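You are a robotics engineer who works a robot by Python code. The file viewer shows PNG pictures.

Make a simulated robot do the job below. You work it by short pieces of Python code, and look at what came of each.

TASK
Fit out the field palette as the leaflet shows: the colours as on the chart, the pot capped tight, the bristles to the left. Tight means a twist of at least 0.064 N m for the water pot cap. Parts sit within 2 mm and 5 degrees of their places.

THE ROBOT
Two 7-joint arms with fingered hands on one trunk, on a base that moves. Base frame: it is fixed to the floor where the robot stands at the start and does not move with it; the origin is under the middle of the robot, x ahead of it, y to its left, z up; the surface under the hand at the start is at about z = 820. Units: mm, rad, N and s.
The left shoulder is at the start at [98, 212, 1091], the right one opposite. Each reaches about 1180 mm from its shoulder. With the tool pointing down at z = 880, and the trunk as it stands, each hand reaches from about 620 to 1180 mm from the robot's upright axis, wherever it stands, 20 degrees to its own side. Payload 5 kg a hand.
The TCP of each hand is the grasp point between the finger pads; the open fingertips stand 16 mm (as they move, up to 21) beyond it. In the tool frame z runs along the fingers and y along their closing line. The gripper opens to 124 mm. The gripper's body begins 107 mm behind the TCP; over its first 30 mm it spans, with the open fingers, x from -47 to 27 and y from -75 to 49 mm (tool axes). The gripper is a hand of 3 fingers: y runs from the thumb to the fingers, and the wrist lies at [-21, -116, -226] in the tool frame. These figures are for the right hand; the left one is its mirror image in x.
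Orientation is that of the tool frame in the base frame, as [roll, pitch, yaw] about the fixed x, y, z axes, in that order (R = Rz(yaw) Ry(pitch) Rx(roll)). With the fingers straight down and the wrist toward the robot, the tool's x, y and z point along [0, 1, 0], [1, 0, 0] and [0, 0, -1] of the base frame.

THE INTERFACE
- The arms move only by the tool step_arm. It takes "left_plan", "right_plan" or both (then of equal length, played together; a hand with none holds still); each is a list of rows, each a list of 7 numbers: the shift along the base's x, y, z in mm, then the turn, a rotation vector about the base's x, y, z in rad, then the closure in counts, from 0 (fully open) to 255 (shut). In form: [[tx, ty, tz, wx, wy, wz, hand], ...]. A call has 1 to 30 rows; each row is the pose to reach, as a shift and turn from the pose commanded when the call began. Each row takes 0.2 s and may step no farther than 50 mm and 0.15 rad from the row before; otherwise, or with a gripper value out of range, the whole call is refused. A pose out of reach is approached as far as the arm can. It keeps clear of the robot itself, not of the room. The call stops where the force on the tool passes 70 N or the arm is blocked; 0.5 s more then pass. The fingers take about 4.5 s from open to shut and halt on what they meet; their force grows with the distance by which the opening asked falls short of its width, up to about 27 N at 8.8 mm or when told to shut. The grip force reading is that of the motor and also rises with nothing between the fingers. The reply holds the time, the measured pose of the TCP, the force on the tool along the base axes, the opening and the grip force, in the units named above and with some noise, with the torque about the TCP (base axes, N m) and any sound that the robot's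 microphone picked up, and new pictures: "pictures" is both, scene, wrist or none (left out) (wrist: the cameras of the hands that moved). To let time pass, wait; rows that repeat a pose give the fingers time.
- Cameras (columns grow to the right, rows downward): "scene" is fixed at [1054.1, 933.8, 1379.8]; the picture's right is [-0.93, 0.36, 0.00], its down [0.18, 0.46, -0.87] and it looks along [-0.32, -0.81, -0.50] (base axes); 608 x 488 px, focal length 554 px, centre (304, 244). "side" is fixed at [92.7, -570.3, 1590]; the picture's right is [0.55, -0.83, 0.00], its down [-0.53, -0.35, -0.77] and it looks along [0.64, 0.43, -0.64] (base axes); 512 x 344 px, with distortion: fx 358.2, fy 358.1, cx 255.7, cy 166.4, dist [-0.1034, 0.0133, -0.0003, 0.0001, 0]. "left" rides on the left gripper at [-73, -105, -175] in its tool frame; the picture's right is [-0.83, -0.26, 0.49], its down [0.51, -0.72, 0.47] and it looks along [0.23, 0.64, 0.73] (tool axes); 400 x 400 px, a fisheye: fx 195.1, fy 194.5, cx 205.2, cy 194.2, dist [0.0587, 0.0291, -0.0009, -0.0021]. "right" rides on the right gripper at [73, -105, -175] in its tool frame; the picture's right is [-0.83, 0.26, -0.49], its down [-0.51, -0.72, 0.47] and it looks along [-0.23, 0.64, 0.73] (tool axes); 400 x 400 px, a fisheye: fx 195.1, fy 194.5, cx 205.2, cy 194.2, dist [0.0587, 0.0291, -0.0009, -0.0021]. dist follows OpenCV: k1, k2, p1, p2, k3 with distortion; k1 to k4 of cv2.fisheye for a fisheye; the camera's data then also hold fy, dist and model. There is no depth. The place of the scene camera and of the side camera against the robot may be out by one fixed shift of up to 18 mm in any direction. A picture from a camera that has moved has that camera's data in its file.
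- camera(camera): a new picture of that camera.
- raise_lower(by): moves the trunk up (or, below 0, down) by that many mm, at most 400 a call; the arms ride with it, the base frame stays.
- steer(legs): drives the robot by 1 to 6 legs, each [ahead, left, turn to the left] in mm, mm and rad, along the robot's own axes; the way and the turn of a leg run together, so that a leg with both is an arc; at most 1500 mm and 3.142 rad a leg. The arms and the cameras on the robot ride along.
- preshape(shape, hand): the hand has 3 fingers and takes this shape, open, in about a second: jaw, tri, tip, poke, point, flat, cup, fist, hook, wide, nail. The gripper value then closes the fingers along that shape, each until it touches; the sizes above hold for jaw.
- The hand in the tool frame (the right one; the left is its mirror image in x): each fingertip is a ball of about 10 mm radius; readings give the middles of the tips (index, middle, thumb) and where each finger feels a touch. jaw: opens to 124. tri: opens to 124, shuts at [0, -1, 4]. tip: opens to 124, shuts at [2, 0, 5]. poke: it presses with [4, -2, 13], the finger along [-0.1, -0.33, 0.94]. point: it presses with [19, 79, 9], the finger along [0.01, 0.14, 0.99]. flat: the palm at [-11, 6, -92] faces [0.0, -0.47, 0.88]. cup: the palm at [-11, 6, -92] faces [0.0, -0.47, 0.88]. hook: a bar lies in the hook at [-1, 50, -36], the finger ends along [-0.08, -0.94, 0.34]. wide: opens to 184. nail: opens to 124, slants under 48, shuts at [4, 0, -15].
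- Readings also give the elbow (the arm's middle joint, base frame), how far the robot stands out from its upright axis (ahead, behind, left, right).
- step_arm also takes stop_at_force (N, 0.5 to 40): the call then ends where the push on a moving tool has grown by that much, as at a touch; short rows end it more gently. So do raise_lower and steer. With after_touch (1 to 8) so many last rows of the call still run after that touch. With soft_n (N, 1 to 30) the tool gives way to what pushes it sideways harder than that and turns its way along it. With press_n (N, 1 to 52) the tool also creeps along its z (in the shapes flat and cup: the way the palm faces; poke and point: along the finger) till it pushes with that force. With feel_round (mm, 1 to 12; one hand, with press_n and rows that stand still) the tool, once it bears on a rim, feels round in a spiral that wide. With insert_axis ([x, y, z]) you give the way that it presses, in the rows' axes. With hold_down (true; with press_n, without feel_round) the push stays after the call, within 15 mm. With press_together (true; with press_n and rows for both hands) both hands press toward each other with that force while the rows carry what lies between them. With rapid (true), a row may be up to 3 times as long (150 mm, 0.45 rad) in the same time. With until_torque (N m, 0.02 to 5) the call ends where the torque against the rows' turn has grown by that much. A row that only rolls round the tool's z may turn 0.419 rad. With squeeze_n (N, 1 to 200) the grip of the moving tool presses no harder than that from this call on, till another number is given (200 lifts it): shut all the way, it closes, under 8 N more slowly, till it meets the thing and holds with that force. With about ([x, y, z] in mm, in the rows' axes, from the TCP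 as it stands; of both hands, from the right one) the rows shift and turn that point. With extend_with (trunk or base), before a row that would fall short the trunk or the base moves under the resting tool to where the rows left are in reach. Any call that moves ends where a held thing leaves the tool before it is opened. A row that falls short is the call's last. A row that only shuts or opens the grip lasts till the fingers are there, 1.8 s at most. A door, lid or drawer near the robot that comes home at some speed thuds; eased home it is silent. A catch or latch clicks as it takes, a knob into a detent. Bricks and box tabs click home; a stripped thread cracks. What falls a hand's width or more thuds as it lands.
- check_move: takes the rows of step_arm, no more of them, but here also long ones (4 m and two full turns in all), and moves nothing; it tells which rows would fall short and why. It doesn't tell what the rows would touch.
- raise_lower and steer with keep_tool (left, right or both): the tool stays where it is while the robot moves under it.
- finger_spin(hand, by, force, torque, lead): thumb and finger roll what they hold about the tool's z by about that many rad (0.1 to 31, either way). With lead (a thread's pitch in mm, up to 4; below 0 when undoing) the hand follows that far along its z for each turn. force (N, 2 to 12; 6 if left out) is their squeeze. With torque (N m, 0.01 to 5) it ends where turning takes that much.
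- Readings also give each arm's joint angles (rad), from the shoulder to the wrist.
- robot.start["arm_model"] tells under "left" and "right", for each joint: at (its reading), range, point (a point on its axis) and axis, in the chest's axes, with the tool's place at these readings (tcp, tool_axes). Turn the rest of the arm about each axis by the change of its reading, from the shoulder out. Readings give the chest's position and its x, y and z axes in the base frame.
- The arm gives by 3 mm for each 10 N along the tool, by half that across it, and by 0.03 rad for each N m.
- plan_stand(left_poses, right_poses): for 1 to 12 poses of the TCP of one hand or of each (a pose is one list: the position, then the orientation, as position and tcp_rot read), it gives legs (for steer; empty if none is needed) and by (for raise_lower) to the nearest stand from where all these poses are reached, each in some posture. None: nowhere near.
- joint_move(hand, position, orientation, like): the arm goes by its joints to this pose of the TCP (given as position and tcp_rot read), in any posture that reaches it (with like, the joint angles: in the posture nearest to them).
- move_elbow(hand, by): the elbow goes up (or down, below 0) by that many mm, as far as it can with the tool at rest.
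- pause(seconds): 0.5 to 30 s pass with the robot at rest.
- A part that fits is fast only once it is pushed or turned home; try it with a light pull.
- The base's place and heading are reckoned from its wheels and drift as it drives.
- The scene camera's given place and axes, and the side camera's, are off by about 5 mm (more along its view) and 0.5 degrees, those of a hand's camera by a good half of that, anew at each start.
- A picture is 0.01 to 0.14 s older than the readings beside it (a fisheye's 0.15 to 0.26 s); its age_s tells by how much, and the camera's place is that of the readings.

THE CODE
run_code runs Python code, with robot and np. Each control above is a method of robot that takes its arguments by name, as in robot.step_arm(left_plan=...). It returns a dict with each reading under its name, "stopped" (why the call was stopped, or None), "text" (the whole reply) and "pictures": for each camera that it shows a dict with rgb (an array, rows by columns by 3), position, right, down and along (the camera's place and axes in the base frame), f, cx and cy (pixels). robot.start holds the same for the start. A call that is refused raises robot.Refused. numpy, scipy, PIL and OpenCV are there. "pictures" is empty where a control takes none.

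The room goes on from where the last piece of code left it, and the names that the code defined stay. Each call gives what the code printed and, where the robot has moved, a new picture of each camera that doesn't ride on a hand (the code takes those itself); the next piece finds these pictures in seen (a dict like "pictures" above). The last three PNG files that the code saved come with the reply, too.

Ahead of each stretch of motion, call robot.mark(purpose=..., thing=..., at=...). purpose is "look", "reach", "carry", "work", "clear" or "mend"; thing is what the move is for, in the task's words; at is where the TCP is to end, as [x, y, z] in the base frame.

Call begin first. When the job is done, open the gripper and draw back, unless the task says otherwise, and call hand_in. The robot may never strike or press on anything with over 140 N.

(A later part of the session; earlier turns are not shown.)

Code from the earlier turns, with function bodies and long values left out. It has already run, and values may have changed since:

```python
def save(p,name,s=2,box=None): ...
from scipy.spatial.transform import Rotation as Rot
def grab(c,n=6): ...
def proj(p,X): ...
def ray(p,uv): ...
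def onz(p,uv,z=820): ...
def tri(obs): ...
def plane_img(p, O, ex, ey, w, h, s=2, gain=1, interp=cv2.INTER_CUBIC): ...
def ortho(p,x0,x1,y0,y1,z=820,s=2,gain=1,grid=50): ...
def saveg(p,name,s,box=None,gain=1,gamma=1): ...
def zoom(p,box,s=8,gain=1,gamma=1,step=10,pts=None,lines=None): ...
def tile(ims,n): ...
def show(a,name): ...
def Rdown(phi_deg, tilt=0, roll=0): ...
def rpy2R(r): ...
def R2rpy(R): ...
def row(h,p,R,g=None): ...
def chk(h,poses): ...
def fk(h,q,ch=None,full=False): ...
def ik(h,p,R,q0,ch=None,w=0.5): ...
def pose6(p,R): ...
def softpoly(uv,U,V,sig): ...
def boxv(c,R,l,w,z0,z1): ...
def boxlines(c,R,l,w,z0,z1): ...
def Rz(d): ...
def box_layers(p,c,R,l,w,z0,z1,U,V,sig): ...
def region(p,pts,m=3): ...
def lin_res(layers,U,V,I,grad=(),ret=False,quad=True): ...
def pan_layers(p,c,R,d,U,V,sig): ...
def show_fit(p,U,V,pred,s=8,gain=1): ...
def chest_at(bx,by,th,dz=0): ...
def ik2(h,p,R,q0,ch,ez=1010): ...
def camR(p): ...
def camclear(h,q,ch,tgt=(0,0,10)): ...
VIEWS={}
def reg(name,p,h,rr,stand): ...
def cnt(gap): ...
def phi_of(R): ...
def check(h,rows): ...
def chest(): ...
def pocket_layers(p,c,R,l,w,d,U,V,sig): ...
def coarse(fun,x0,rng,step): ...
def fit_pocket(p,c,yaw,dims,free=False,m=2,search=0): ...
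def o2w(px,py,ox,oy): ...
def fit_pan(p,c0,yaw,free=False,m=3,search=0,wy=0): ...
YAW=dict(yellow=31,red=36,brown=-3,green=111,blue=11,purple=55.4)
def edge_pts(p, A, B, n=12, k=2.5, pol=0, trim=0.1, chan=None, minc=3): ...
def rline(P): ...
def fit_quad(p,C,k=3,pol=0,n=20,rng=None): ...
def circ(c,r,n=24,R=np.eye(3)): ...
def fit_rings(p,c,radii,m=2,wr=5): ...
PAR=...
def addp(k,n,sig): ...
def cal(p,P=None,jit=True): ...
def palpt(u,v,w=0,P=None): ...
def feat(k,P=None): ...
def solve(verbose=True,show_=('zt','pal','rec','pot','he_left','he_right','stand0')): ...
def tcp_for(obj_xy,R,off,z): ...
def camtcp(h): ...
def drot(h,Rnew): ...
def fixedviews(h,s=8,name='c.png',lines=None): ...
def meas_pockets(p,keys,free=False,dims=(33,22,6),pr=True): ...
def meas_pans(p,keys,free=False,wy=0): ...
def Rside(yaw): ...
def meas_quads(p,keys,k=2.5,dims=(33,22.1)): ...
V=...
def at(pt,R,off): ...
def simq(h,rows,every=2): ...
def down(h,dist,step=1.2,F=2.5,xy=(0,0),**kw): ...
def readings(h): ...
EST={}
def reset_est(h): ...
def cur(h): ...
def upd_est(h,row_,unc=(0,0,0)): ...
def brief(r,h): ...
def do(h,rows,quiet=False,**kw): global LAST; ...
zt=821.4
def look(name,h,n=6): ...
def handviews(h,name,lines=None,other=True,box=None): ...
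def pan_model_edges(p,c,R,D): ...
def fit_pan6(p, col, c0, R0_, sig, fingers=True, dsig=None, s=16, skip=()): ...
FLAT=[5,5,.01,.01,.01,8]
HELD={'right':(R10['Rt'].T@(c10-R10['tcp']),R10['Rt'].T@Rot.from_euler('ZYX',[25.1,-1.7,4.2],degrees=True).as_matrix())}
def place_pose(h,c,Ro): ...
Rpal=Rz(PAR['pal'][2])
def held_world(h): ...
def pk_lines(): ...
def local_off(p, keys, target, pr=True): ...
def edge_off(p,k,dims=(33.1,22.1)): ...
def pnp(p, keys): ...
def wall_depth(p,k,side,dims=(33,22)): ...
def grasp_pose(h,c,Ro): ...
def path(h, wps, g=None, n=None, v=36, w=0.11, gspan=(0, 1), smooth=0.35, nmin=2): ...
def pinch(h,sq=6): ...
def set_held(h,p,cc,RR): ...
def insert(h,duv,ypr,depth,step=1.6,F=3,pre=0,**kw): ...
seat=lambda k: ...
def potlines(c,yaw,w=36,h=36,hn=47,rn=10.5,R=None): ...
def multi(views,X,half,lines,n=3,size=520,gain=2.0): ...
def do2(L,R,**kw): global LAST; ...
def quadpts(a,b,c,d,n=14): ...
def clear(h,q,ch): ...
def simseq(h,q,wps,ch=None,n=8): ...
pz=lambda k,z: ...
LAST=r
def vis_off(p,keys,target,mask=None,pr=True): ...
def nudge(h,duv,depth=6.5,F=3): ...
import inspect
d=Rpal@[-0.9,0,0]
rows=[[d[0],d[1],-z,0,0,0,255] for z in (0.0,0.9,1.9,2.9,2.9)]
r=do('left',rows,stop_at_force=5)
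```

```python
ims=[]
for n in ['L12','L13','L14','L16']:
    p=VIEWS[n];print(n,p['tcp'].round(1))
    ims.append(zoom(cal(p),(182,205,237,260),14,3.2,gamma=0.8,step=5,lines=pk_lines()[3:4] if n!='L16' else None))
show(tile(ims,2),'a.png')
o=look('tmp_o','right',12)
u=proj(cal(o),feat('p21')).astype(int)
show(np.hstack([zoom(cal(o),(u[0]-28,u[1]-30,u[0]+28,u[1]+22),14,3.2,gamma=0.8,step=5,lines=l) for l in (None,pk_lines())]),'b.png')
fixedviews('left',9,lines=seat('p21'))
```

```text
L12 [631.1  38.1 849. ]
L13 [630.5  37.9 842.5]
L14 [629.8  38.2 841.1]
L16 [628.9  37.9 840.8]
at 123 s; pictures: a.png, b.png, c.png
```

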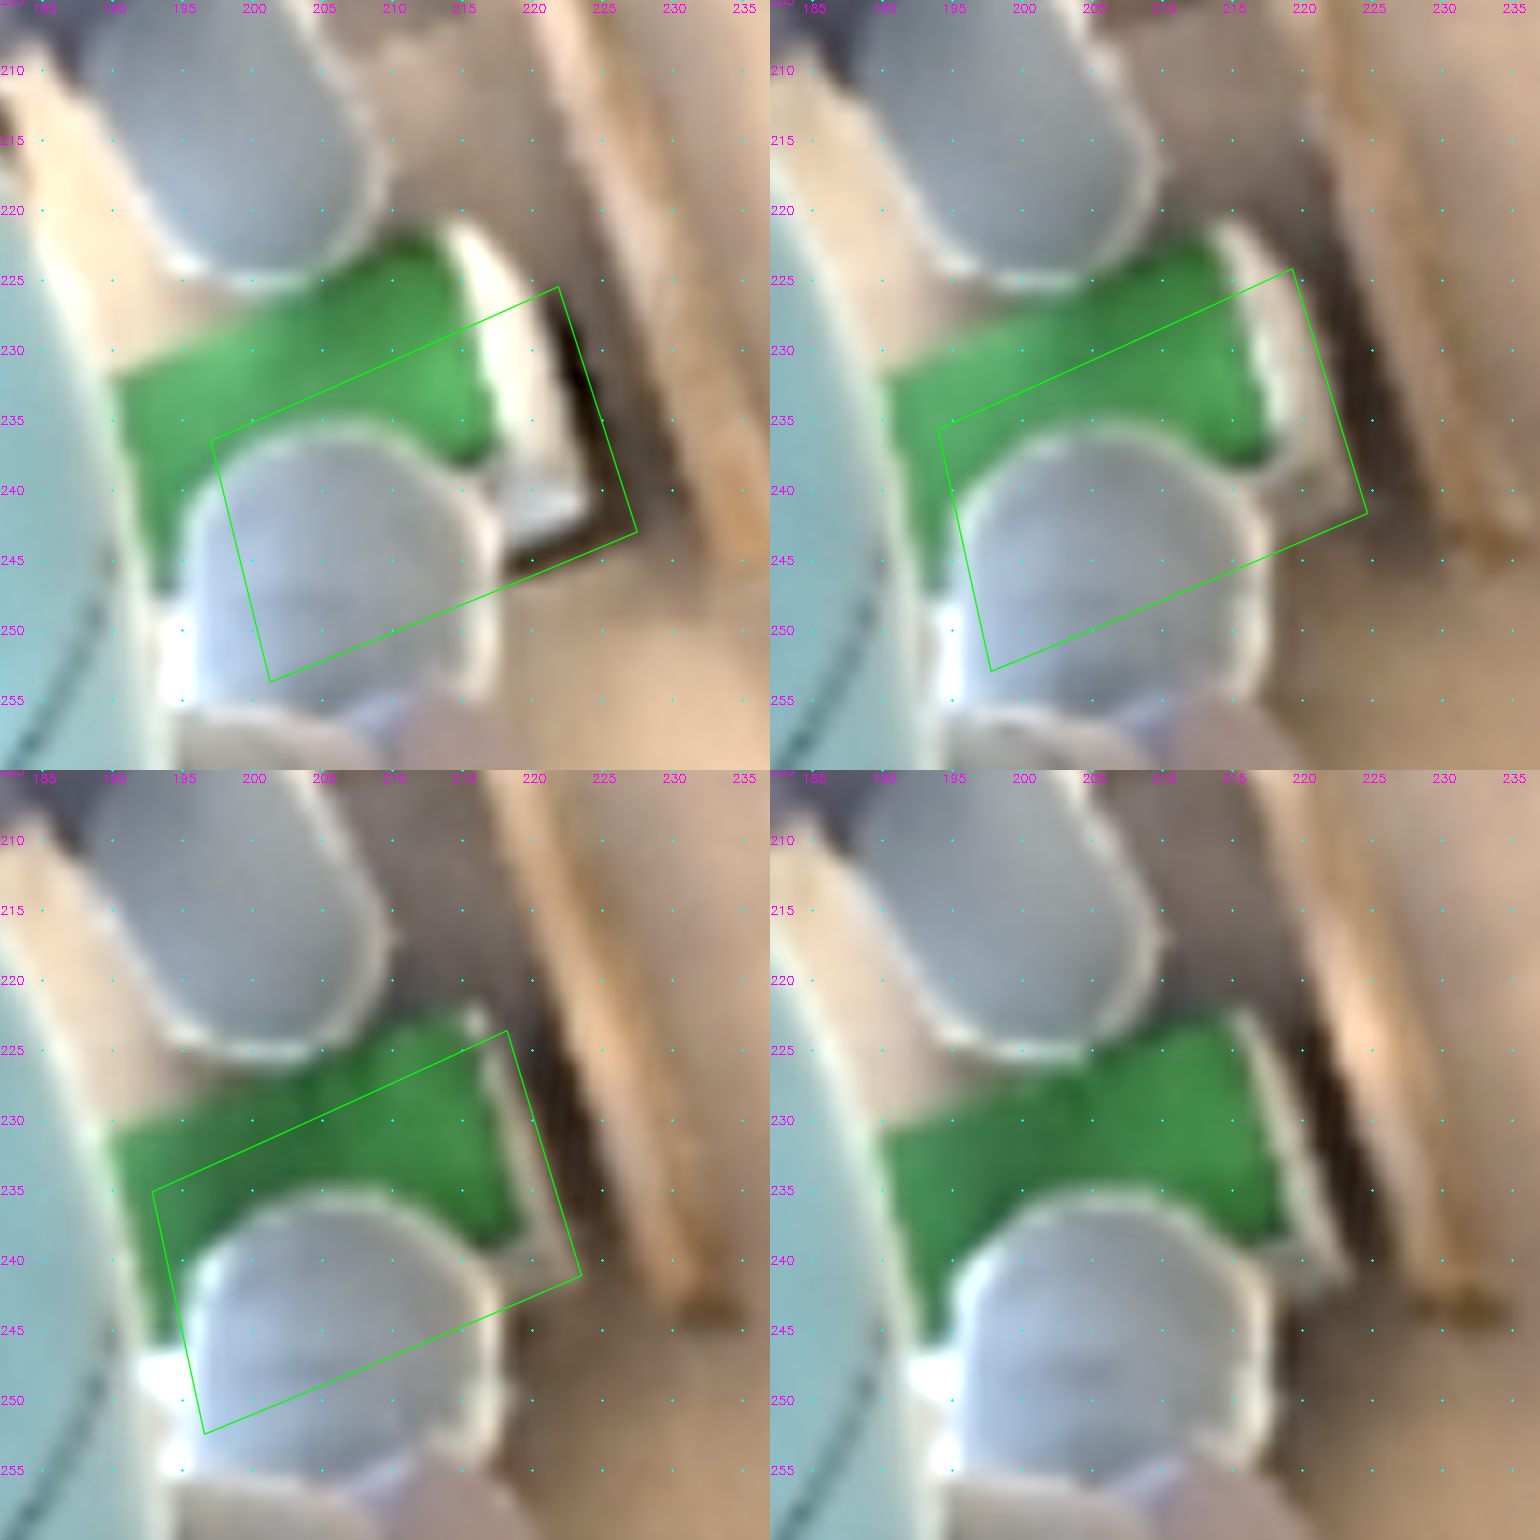

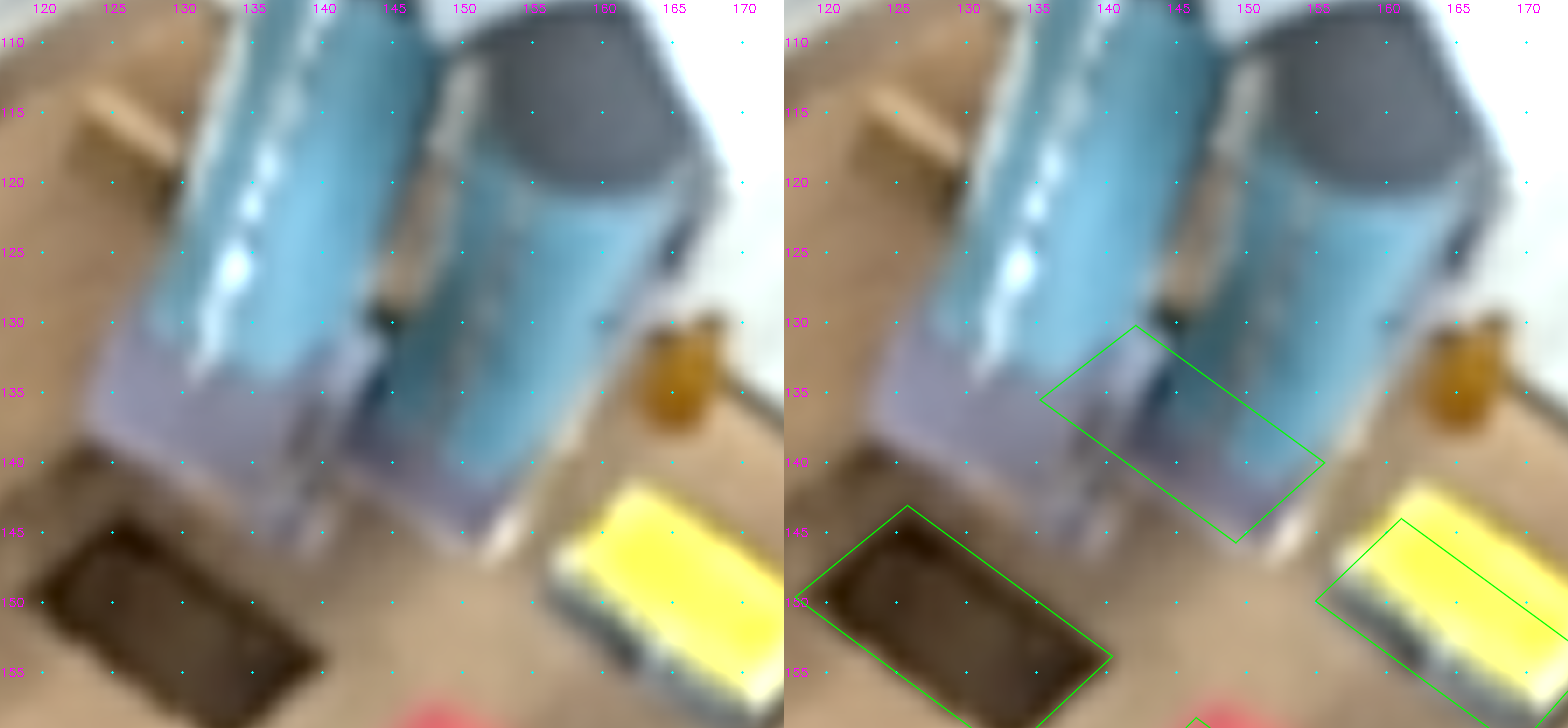

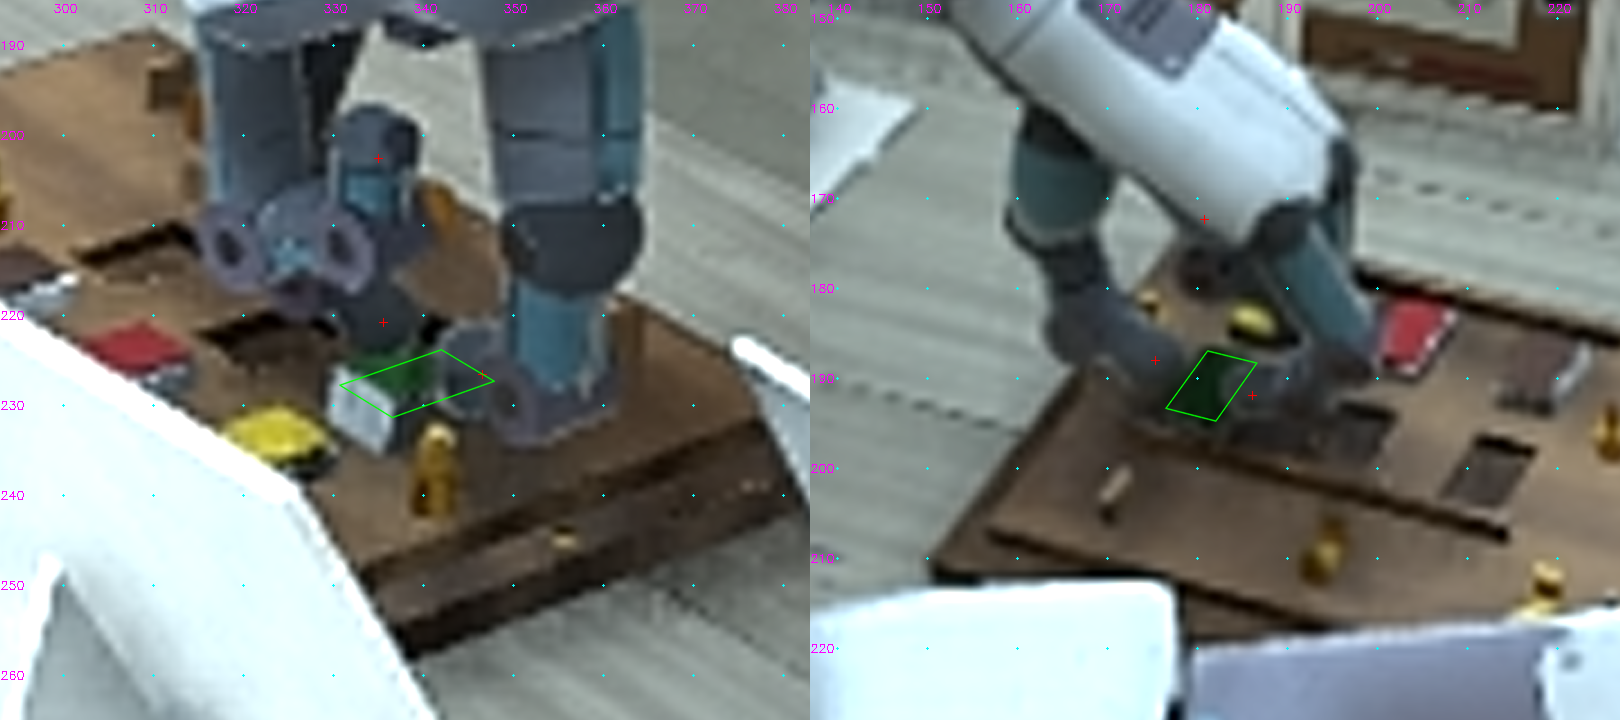

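```python
robot.mark(purpose='carry',thing='green pan',at=[628.0,37.6,837.5])
rows=[]
for du,dz in ((-0.7,2.6),(-1.7,2.6),(-1.7,1.2),(-1.5,-0.2),(-1.1,-1.4),(-1.0,-1.6)):
    d=Rpal@[du,0,0];rows.append([d[0],d[1],dz,0,0,0,255])
r=do('left',rows,stop_at_force=8)
print(r['left_touch'],r['left_wrist_force'],cur('left')[0])
p=handviews('left','L17',lines=seat('p21'),other=False)
fixedviews('left',9,lines=seat('p21'))
```

```text
left t 124.5 stop: None pos [628.7, 37.3, 839.1] phi -72.37 z [-0.045 -0.007 -0.999] F [1.1, 0.6, 5.1] T [0.06, 0.04, -0.03] gap 13.3 gf 7.3
   tips [[-5.8, 15.0, -14.1], [13.3, -2.8, -71.3], [-3.0, -21.6, -15.7]] q [2.168, 0.464, -1.602, 2.103, 1.548, -0.909, 0.037] elbow [472.1, 572.0, 1075.4] chest [169.1, 44.4, 1102.3]
    {'left_touch': [[-0.1, 7.7, -6.6], None, [0.5, -14.0, -6.6]], "left joints allow a turn about the tool's z of": [3.142, -2.618]}
   EST [628.02  37.54 839.14] phi -72.46 [-0.045 -0.006 -0.999] cam [627.8  37.  838.9] fk [628.2  38.  839.1]
   innov [ 0.32 -0.47 -0.19]
[[-0.1, 7.7, -6.6], None, [0.5, -14.0, -6.6]] [1.1, 0.6, 5.1] [628.01979912  37.54049571 839.13621217]
at 125 s; pictures: scene, side, a.png, c.png
```

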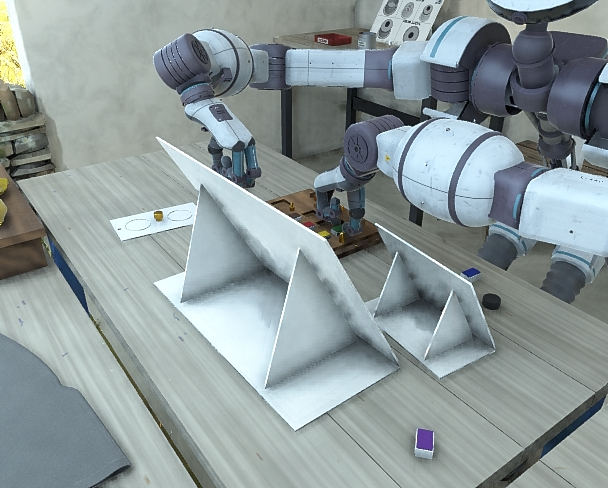

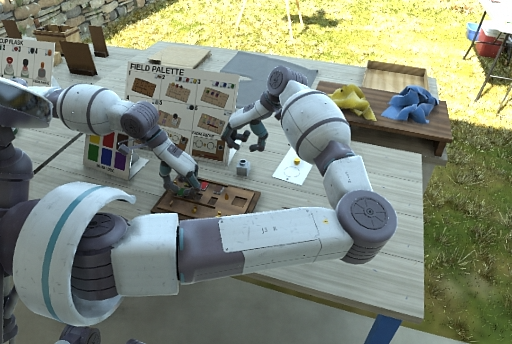

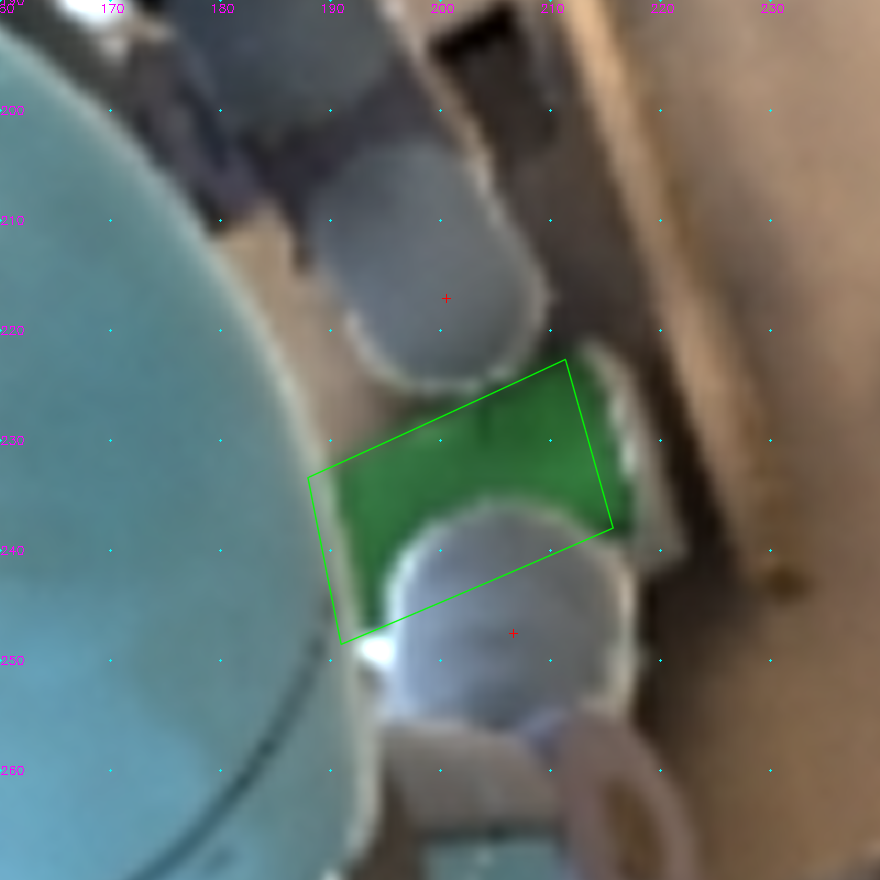

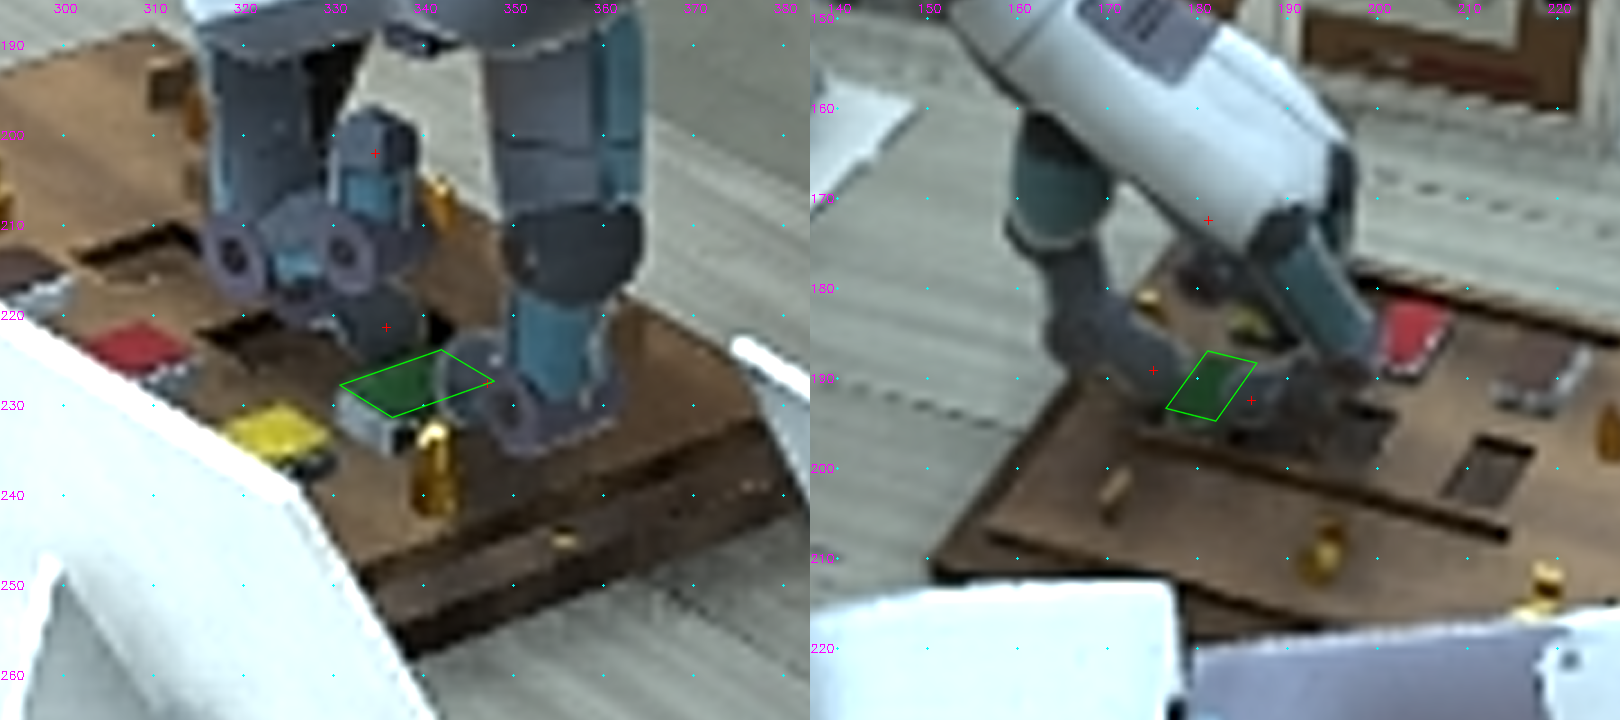

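```python
print(held_world('left')[0],feat('p21'),Rpal.T@(held_world('left')[0]-feat('p21')))
print(PAR['blue'],PAR['purple'],YAW)
gb=grasp_pose('left',[*PAR['blue'],zt],Rz(10.7));print(gb[0])
p0,R0_=cur('left')
q=np.array(LAST['left_joint angles'])
q1=simseq('left',q,[('up',(p0+[0,0,35],R0_)),('mid',((560,130,890),R0_)),('over',(gb[0]+[0,0,45],gb[1])),('grasp',gb)])
print(robot.start['arm_model']['left'])
```

```text
[626.13802754  40.8571011  834.90807851] [628.8789991   41.23856482 839.79634076] [-2.74920229  0.31674354 -4.88826225]
[466.82191425 258.75930313] [751.12913983 552.22633235] {'yellow': 31, 'red': 36, 'brown': -3, 'green': 111, 'blue': 11, 'purple': 55.4}
[467.49664783 256.19776445 824.1537709 ]
up [ 2.21  0.46 -1.56  2.11  1.61 -0.94  0.04] 0.0 [ 469.  571. 1096.] {'chart': (41, 'fa'), 'leaf': (170, 'fa'), 'table': (82, 'kn')} (-13, 106)
mid [ 2.22  0.73 -1.53  2.3   1.69 -0.96 -0.04] 0.0 [ 374.  652. 1101.] {'chart': (68, 'fa'), 'leaf': (188, 'fa'), 'table': (115, 'kn')} (-5, 107)
over [ 2.17  1.13 -1.52  2.47  1.82 -1.01 -0.4 ] 0.0 [ 195.  722. 1086.] {'chart': (107, 'th'), 'leaf': (232, 'pip'), 'table': (108, 'kn')} (23, 105)
grasp [ 2.1   1.13 -1.58  2.46  1.72 -0.96 -0.42] 0.0 [ 195.  721. 1067.] {'chart': (113, 'kn'), 'leaf': (252, 'kn'), 'table': (63, 'kn')} (20, 105)
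{'at': [2.01812, 0.74595, -0.77615, 2.19632, 1.16344, -2.0101, 1.1198], 'range': [[-1.15192, 2.96706], [-0.40143, 2.56563], [-2.56563, 2.56563], [0.03491, 2.51327], [-2.86234, 2.86234], [-2.00713, 2.00713], [-3.00197, 3.00197]], 'point': [[20.0, 127.9, 0.0], [20.0, 211.7, 0.0], [115.0, 309.1, 45.6], [341.1, 518.0, 182.5], [321.8, 411.8, 280.5], [234.6, 167.2, 431.4], [287.2, 167.2, 415.2]], 'axis': [[0.0, -1.0, 0.0], [-0.4325, 0.0, 0.9016], [-0.6621, -0.6787, -0.3177], [0.7397, -0.5241, -0.4221], [0.2904, 0.8145, -0.5023], [-0.2644, -0.4362, -0.8601], [-0.9559, -0.0001, 0.2939]], 'slides': [False, False, False, False, False, False, False], 'tcp': [460.7, 145.9, 316.7], 'tool_axes': [[-0.0002, 1.0, -0.0003], [0.8099, 0.0004, 0.5865], [0.5865, -0.0001, -0.8099]]}
at 125 s; pictures: none, as the robot has not moved
```

```python
robot.mark(purpose='clear',thing='green pan',at=[628,37.5,842])
r=do('left',[[0,0,1.8,0,0,0,cnt(27)],[0,0,3.0,0,0,0,cnt(27)]])
EST['left'][0][2]=r['left_position'][2]
p=handviews('left','L18',lines=seat('p21'),other=False)
if r['left_finger_gap']>20 and not r.get('left_touch'):
    p0,R0_=cur('left')
    robot.mark(purpose='reach',thing='blue pan',at=[float(v) for v in gb[0]])
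    rows=path('left',[(p0+[0,0,32],R0_,16),((575,115,890),R0_),(gb[0]+[0,0,50],gb[1]),(gb[0]+[0,0,16],gb[1],18)],g=cnt(33),gspan=(0.3,0.8),smooth=0.6)
    print(len(rows),check('left',rows))
    r=do('left',rows)
    p=look('L19','left',10)
    cb,Rb,im=fit_pan6(p,'blue',[*PAR['blue'],zt],Rz(10.7),FLAT)
    print(cb,Rot.from_matrix(Rb).as_euler('ZYX',degrees=True));show(im,'b.png')
    o=look('R40','right',12);u=proj(cal(o),palpt(0,20)).astype(int)
    show(zoom(cal(o),(u[0]-50,u[1]-35,u[0]+50,u[1]+45),12,2.2,lines=sum([seat(k) for k in('p11','p12','p13','p21')],[])),'c.png')
```

```text
left t 125.4 stop: None pos [627.7, 37.4, 839.9] phi -72.37 z [-0.045 -0.007 -0.999] F [0.8, 0.1, -0.4] T [0.01, 0.02, 0.0] gap 19.5 gf 0.0
   tips [[-4.1, 18.2, -14.0], [12.9, -3.9, -69.4], [-3.8, -23.0, -15.0]] q [2.169, 0.466, -1.6, 2.105, 1.55, -0.911, 0.038] elbow [469.3, 572.4, 1077.9] chest [169.2, 44.4, 1102.3]
    {"left joints allow a turn about the tool's z of": [3.142, -2.618]}
   EST [628.06  37.53 841.58] phi -72.45 [-0.045 -0.006 -0.999] cam [628.8  37.6 840.2] fk [627.6  38.8 840.4]
   innov [ 0.22 -0.06 -2.1 ]
at 125 s; pictures: scene, side, a.png
```

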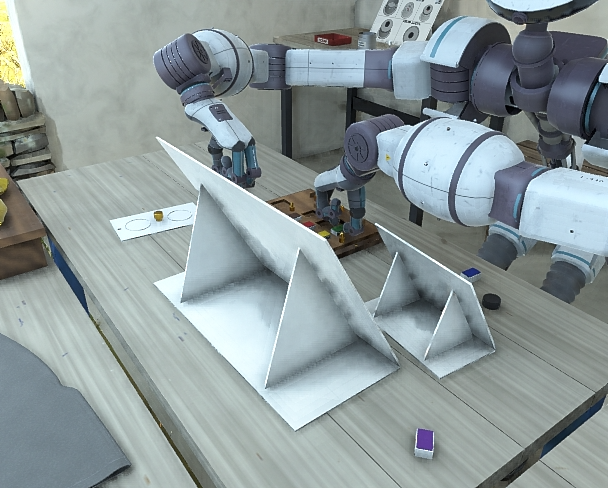

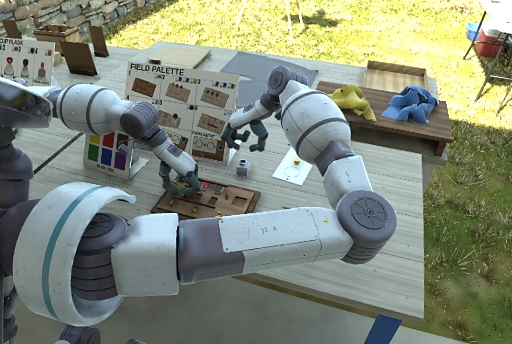

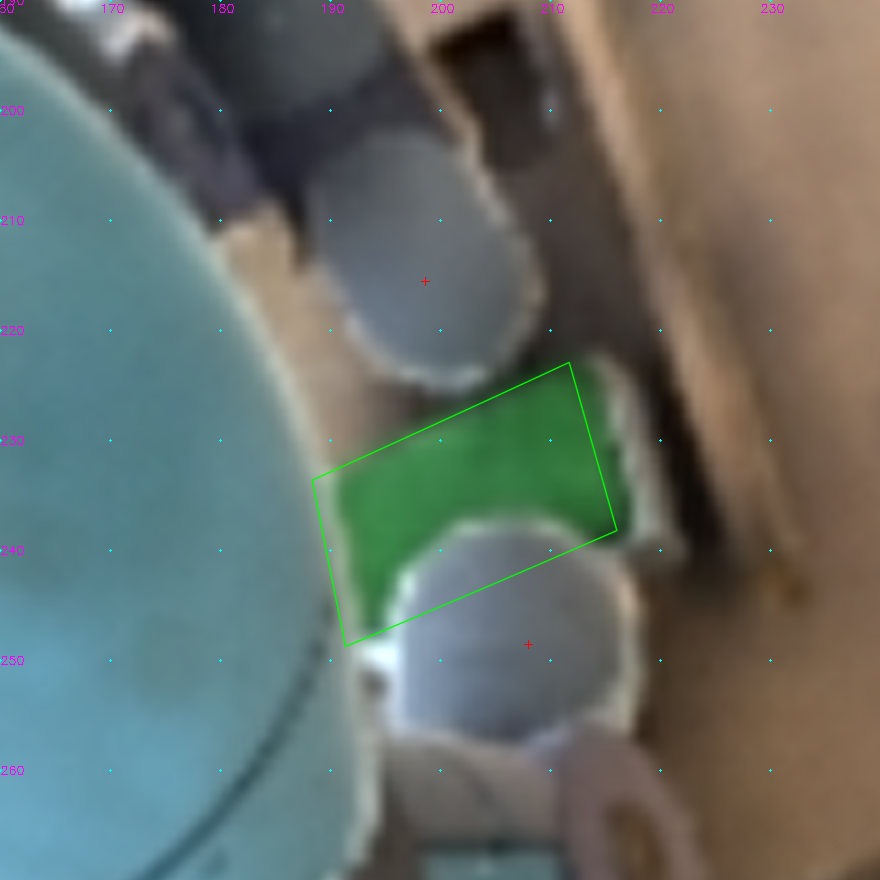

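```python
p0,R0_=cur('left')
robot.mark(purpose='reach',thing='blue pan',at=[float(v) for v in gb[0]])
rows=path('left',[(p0+[0,0,32],R0_,16),((575,115,890),R0_),(gb[0]+[0,0,50],gb[1]),(gb[0]+[0,0,16],gb[1],18)],g=cnt(33),gspan=(0.15,0.6),smooth=0.6)
print(len(rows),check('left',rows))
r=do('left',rows)
p=look('L19','left',10)
cb,Rb,im=fit_pan6(p,'blue',[*PAR['blue'],zt],Rz(10.7),FLAT)
print(cb,Rot.from_matrix(Rb).as_euler('ZYX',degrees=True));show(im,'b.png')
o=look('R40','right',12);u=proj(cal(o),palpt(0,20)).astype(int)
show(zoom(cal(o),(u[0]-50,u[1]-35,u[0]+50,u[1]+45),12,2.2,lines=sum([seat(k) for k in('p11','p12','p13','p21')],[])),'c.png')
```

```text
13 every row is in reach
left t 128.6 stop: None pos [468.0, 255.9, 839.7] phi -76.45 z [-0.025  0.015 -1.   ] F [0.4, 0.3, -0.9] T [-0.01, 0.02, -0.05] gap 31.5 gf 0.1
   tips [[-3.2, 25.6, -14.3], [13.2, -4.2, -57.2], [-2.6, -26.9, -15.2]] q [2.122, 1.124, -1.557, 2.464, 1.763, -0.984, -0.41] elbow [196.6, 720.1, 1072.8] chest [169.1, 44.4, 1102.6]
    {"left joints allow a turn about the tool's z of": [3.316, -0.175]}
   EST [467.56 256.22 839.8 ] phi -76.48 [-0.025  0.016 -1.   ] cam [467.4 256.6 838.4] fk [468.2 256.4 840.5]
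   innov [ 0.22  0.07 -1.09]
L19 blue d [-1.2   0.66 -0.    0.   -0.    1.34] D  {'p0': (5, 0.01), 'p1': (5, -0.01), 'b1': (7, 0.02), 'p2': (10, 0.07), 'b2': (9, -0.08), 'p3': (16, -0.03), 'v3': (2, 0.08)}
[465.51461965 259.1881508  821.39999725] [12.04247641 -0.00004767  0.00004237]
at 129 s; pictures: scene, side, b.png, c.png
```

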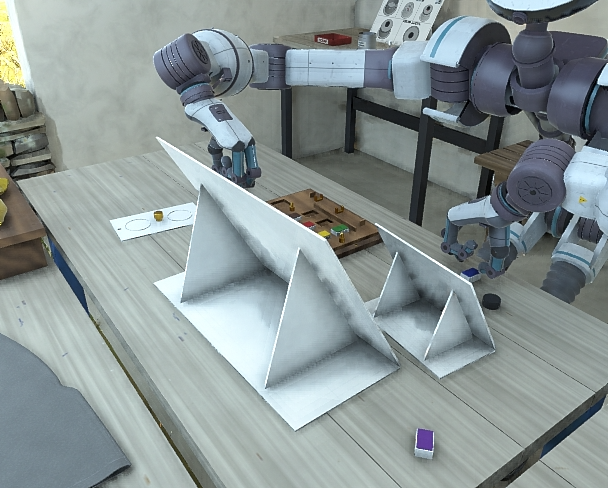

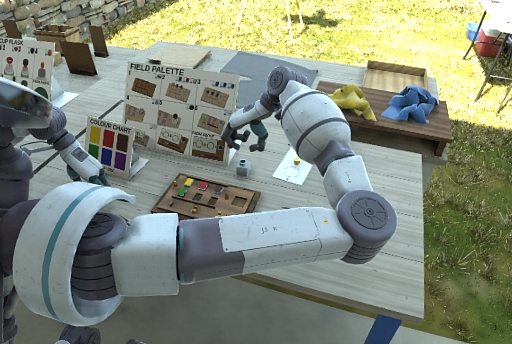

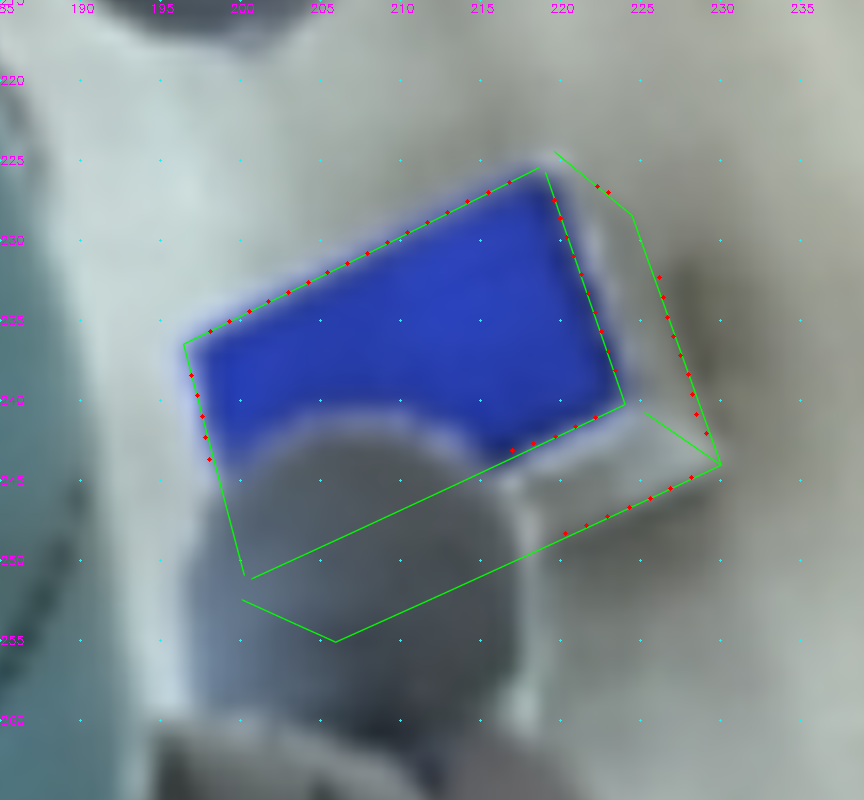

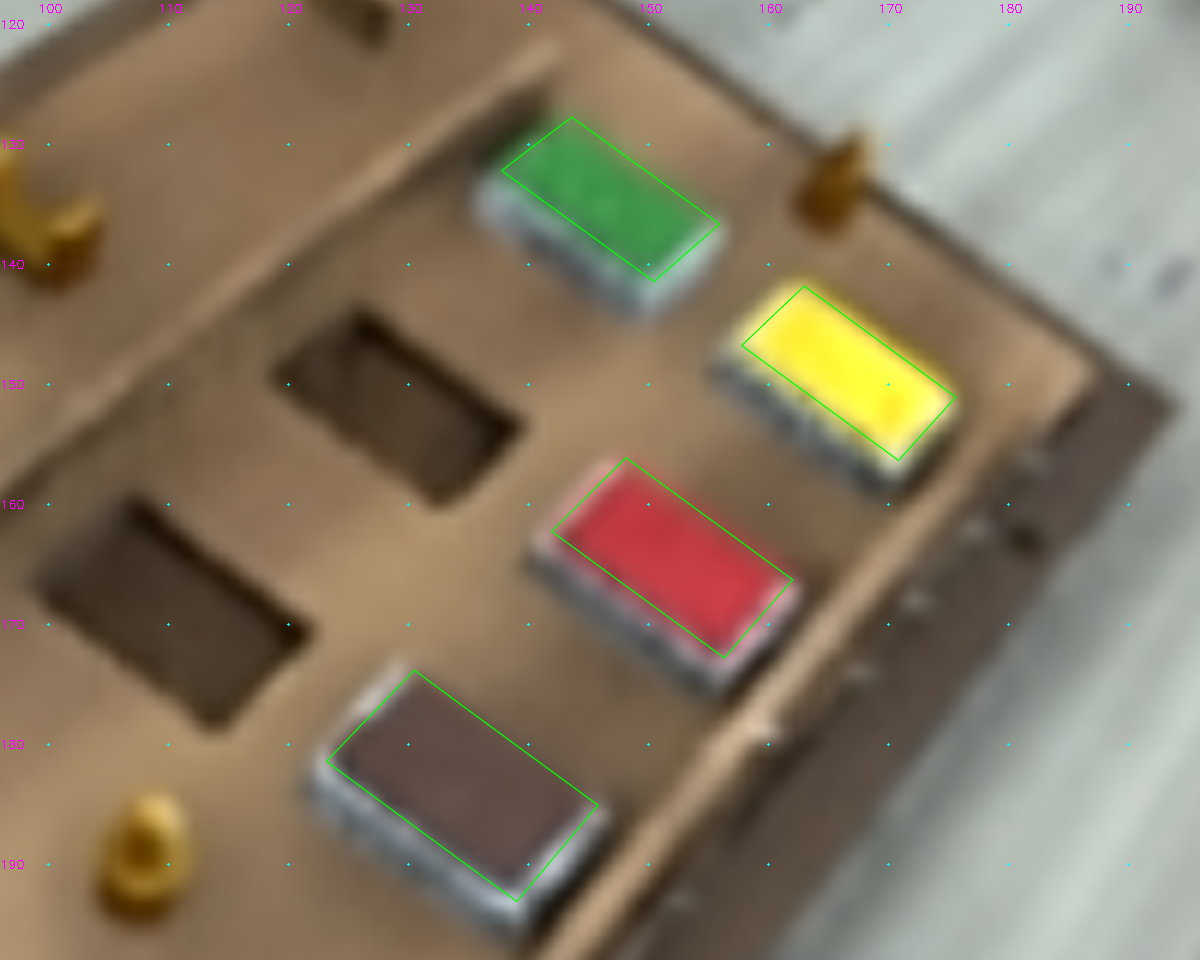

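```python
cg,Rg,im0=fit_pan6(VIEWS['L18'],'green',feat('p21')-[1.5,0.4,5.6],Rpal,FLAT,skip=('b0','b1','b2','b3','v0','v1','v2','v3','p0'))
print('green in left frame',Rpal.T@(cg-feat('p21')),Rot.from_matrix(Rg).as_euler('ZYX',degrees=True))
gb=grasp_pose('left',cb,Rb)
robot.mark(purpose='reach',thing='blue pan',at=[float(v) for v in gb[0]])
rows=path('left',[(gb[0]+[0,0,8],gb[1],5),(gb[0],gb[1],5)])
r=do('left',rows,stop_at_force=4)
if not r['stopped']:
    ok=pinch('left',7)
    p=look('L20','left',10)
    cb2,Rb2,im=fit_pan6(p,'blue',cb,Rb,FLAT)
    print(ok,cb2,Rot.from_matrix(Rb2).as_euler('ZYX',degrees=True));show(np.hstack([im0,im]),'b.png')
    set_held('left',p,cb2,Rb2);print(HELD['left'])
```

```text
L18 green d [ 0.15  0.03 -0.    0.    0.   -0.69] D  {'p1': (3, -0.5), 'p2': (10, 0.02), 'p3': (17, -0.02)}
green in left frame [-1.39887024  0.01791858 -5.60003814] [13.80759127  0.00002075  0.00006645]
left t 130.1 stop: None pos [465.6, 257.9, 824.9] phi -75.06 z [-0.021  0.013 -1.   ] F [-0.4, -0.8, -0.3] T [-0.01, 0.01, -0.02] gap 31.5 gf 0.0
   tips [[-3.2, 25.6, -14.3], [13.2, -4.2, -57.2], [-2.6, -26.9, -15.2]] q [2.091, 1.138, -1.571, 2.473, 1.709, -0.958, -0.393] elbow [193.6, 720.5, 1068.6] chest [169.2, 44.3, 1102.6]
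    {"left joints allow a turn about the tool's z of": [3.316, 0.0]}
   EST [466.12 256.8  824.14] phi -75.05 [-0.021  0.012 -1.   ] cam [465.8 256.7 823.3] fk [466.1 257.9 824.8]
   innov [-0.56  0.66 -0.06]
left t 132.0 stop: None pos [466.9, 256.3, 825.6] phi -75.06 z [-0.021  0.014 -1.   ] F [0.1, 0.4, 3.0] T [0.04, 0.0, 0.04] gap 13.6 gf 7.5
   tips [[-5.3, 15.4, -14.4], [12.7, -4.5, -66.5], [-3.2, -21.9, -16.5]] q [2.093, 1.138, -1.569, 2.473, 1.71, -0.96, -0.393] elbow [193.6, 720.5, 1068.6] chest [169.0, 44.3, 1102.6]
    {'left_mean force': [-0.01, 0.08, 0.8], 'left_touch': [[-1.4, 7.5, -7.0], None, [-0.9, -12.7, -8.9]], 'right_mean force': [0.09, -0.06, 0.05], "left joints allow a turn about the tool's z of": [3.316, 0.0]}
   EST [466.05 256.82 824.31] phi -75.09 [-0.02   0.013 -1.   ] cam [464.6 257.5 824.3] fk [466.6 258.3 826.1]
   innov [-0.35  0.08  0.79]
width 20.2 contact z [831.2, 833.4]
L20 blue d [-0.08  0.5  -0.    0.   -0.    0.77] D  {'p0': (2, -0.82), 'p1': (2, -0.36), 'b1': (3, -0.17), 'p2': (10, 0.03), 'b2': (11, -0.03), 'p3': (9, -0.02), 'v3': (4, -0.14)}
True [465.32738666 259.66068368 821.39987375] [12.81401859 -0.00006845  0.00006363]
(array([ 0.08550433, -2.88162688,  2.95977644]), array([[ 0.999185  ,  0.03692898, -0.0162968 ],
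       [ 0.03664524, -0.99917721, -0.01737926],
       [-0.01692519,  0.0167679 , -0.99971615]]))
at 132 s; pictures: scene, side, b.png
```

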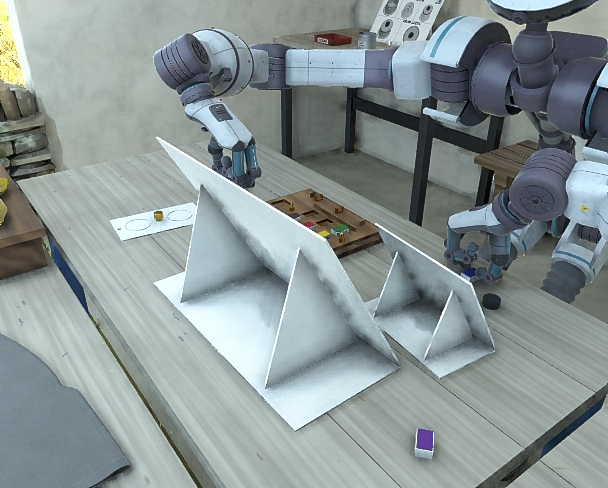

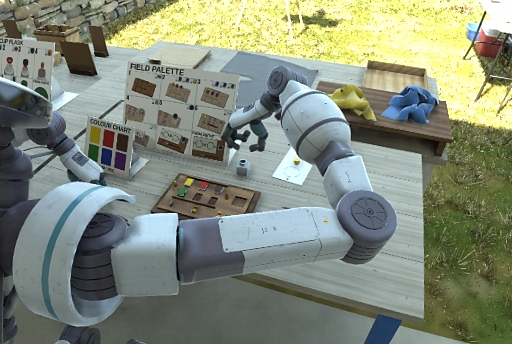

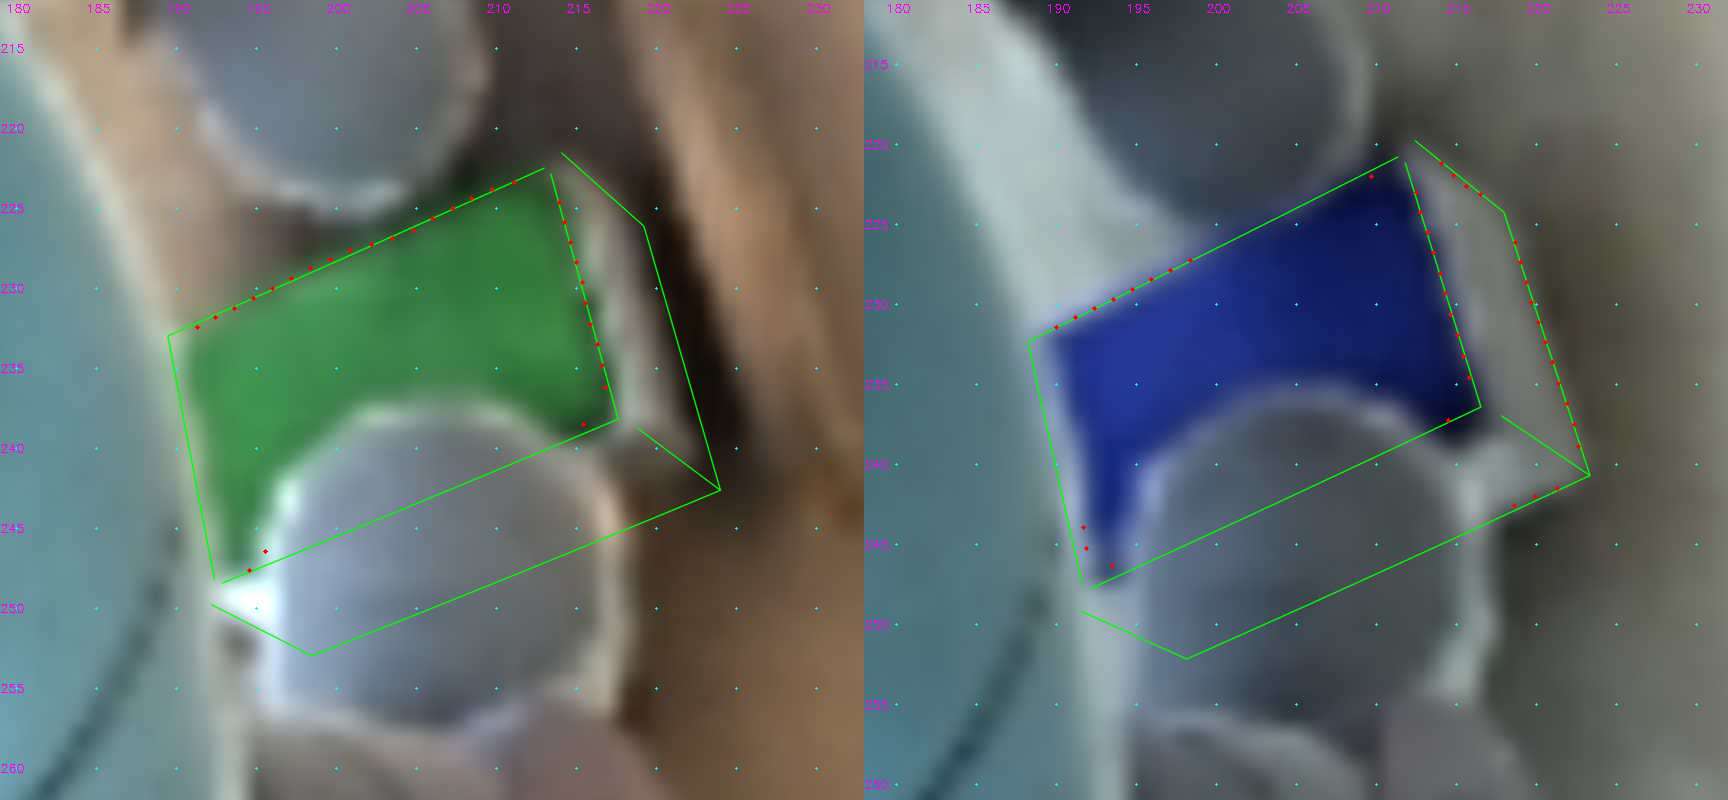

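```python
LOFF=Rpal@[-1.4,0.1,0]
tg=place_pose('left',feat('p22')+LOFF+[0,0,5],Rpal);print(tg[0])
p0,R0_=cur('left')
simseq('left',np.array(LAST['left_joint angles']),[('up',(p0+[0,0,45],R0_)),('mid',((555,120,888),tg[1])),('over',(tg[0]+[-3,3,32],tg[1])),('at',tg)])
robot.mark(purpose='carry',thing='blue pan',at=[float(v) for v in tg[0]-[0,0,10]])
rows=path('left',[(p0+[0,0,12],R0_,7),(p0+[5,-8,48],R0_,20),((555,120,888),tg[1]),(tg[0]+[-3,3,32],tg[1]),(tg[0],tg[1],13)],smooth=0.6)
print(len(rows),check('left',rows))
```

```text
[640.83708962 -10.32834319 847.70658995]
up [ 2.16  1.14 -1.51  2.48  1.81 -1.01 -0.37] 0.0 [ 191.  723. 1085.] {'chart': (116, 'kn'), 'leaf': (254, 'kn'), 'table': (70, 'kn')} (21, 105)
mid [ 2.22  0.7  -1.53  2.32  1.64 -0.97 -0.01] 0.0 [ 383.  646. 1100.] {'chart': (112, 'fa'), 'leaf': (234, 'pip'), 'table': (110, 'kn')} (-7, 107)
over [ 2.22  0.36 -1.55  2.06  1.56 -0.96  0.09] 0.0 [ 501.  531. 1101.] {'chart': (65, 'fa'), 'leaf': (181, 'fa'), 'table': (118, 'kn')} (-16, 106)
at [ 2.18  0.35 -1.59  2.05  1.51 -0.93  0.09] 0.0 [ 504.  528. 1083.] {'chart': (41, 'fa'), 'leaf': (167, 'fa'), 'table': (86, 'kn')} (-17, 106)
16 every row is in reach
at 132 s; pictures: scene, side
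```

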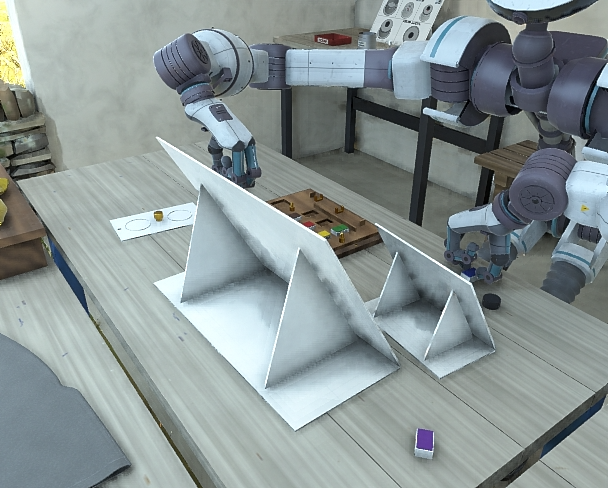

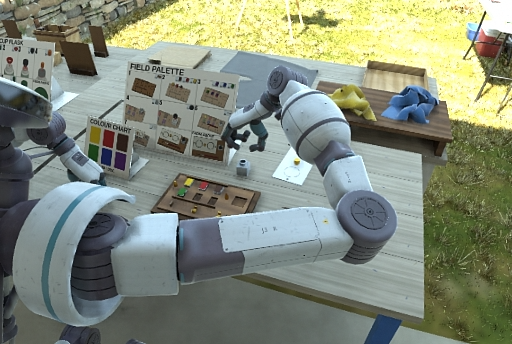

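```python
r=do('left',rows)
p=look('L21','left',12)
c,R=held_world('left');print('held',Rpal.T@(c-feat('p22')))
c2,R2,im=fit_pan6(p,'blue',c,R,[2,2,0.3,1,1,3])
print('fit',Rpal.T@(c2-feat('p22')),Rot.from_matrix(Rpal.T@R2).as_euler('ZYX',degrees=True))
print(Rpal.T@vis_off(p,['p23'],feat('p22')));edge_off(p,'p22')
show(np.hstack([im,zoom(cal(p),(178,190,242,254),12.5,3.0,gamma=0.8,step=5,lines=pk_lines()[3:])]),'a.png')
```

```text
left t 135.6 stop: None pos [641.5, -9.7, 847.5] phi -73.34 z [-0.019  0.007 -1.   ] F [0.2, 0.1, -0.5] T [-0.03, 0.01, 0.01] gap 12.7 gf 7.0
   tips [[-5.6, 14.8, -13.4], [13.4, -4.9, -70.1], [-3.2, -21.3, -15.9]] q [2.185, 0.353, -1.595, 2.053, 1.508, -0.918, 0.094] elbow [503.5, 527.9, 1084.7] chest [170.6, 43.7, 1102.6]
    {'left_touch': [[-0.6, 7.8, -5.5], None, [2.4, -13.5, -6.8]], "left joints allow a turn about the tool's z of": [1.571, -2.618]}
   EST [641.09 -10.25 847.61] phi -73.37 [-0.02  0.01 -1.  ] cam [641.9 -10.4 847.3] fk [640.6  -9.8 848.7]
   innov [ 0.84  0.26 -0.31]
held [-1.13440639  0.10633528  4.89626626]
L21 blue d [ 0.24  0.49 -0.2  -0.42 -3.4  -1.61] D  {'p0': (7, -0.92), 'b1': (3, -0.24), 'v1': (2, -0.2), 'p2': (10, 0.18), 'b2': (11, -0.21), 'v2': (1, -0.48), 'p3': (9, 0.14), 'v3': (4, -0.35)}
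fit [-0.89175379  0.59147775  4.6947147 ] [-1.55252363 -3.43362497 -0.51016614]
   p23 right 3 1.44 +- 0.06 contrast 22
   p23 near 14 -1.39 +- 0.29 contrast 9
[-1.38722224  1.44299748  0.        ]
   p22 right(v) []
   p22 far(u) [-0.83, -0.24, 1.47, 0.53]
   p22 left(v) [0.93, 0.9]
   p22 near(u) [-1.3, -1.55, -1.49, -1.58, -1.61, -1.58]
at 136 s; pictures: scene, side, a.png
```

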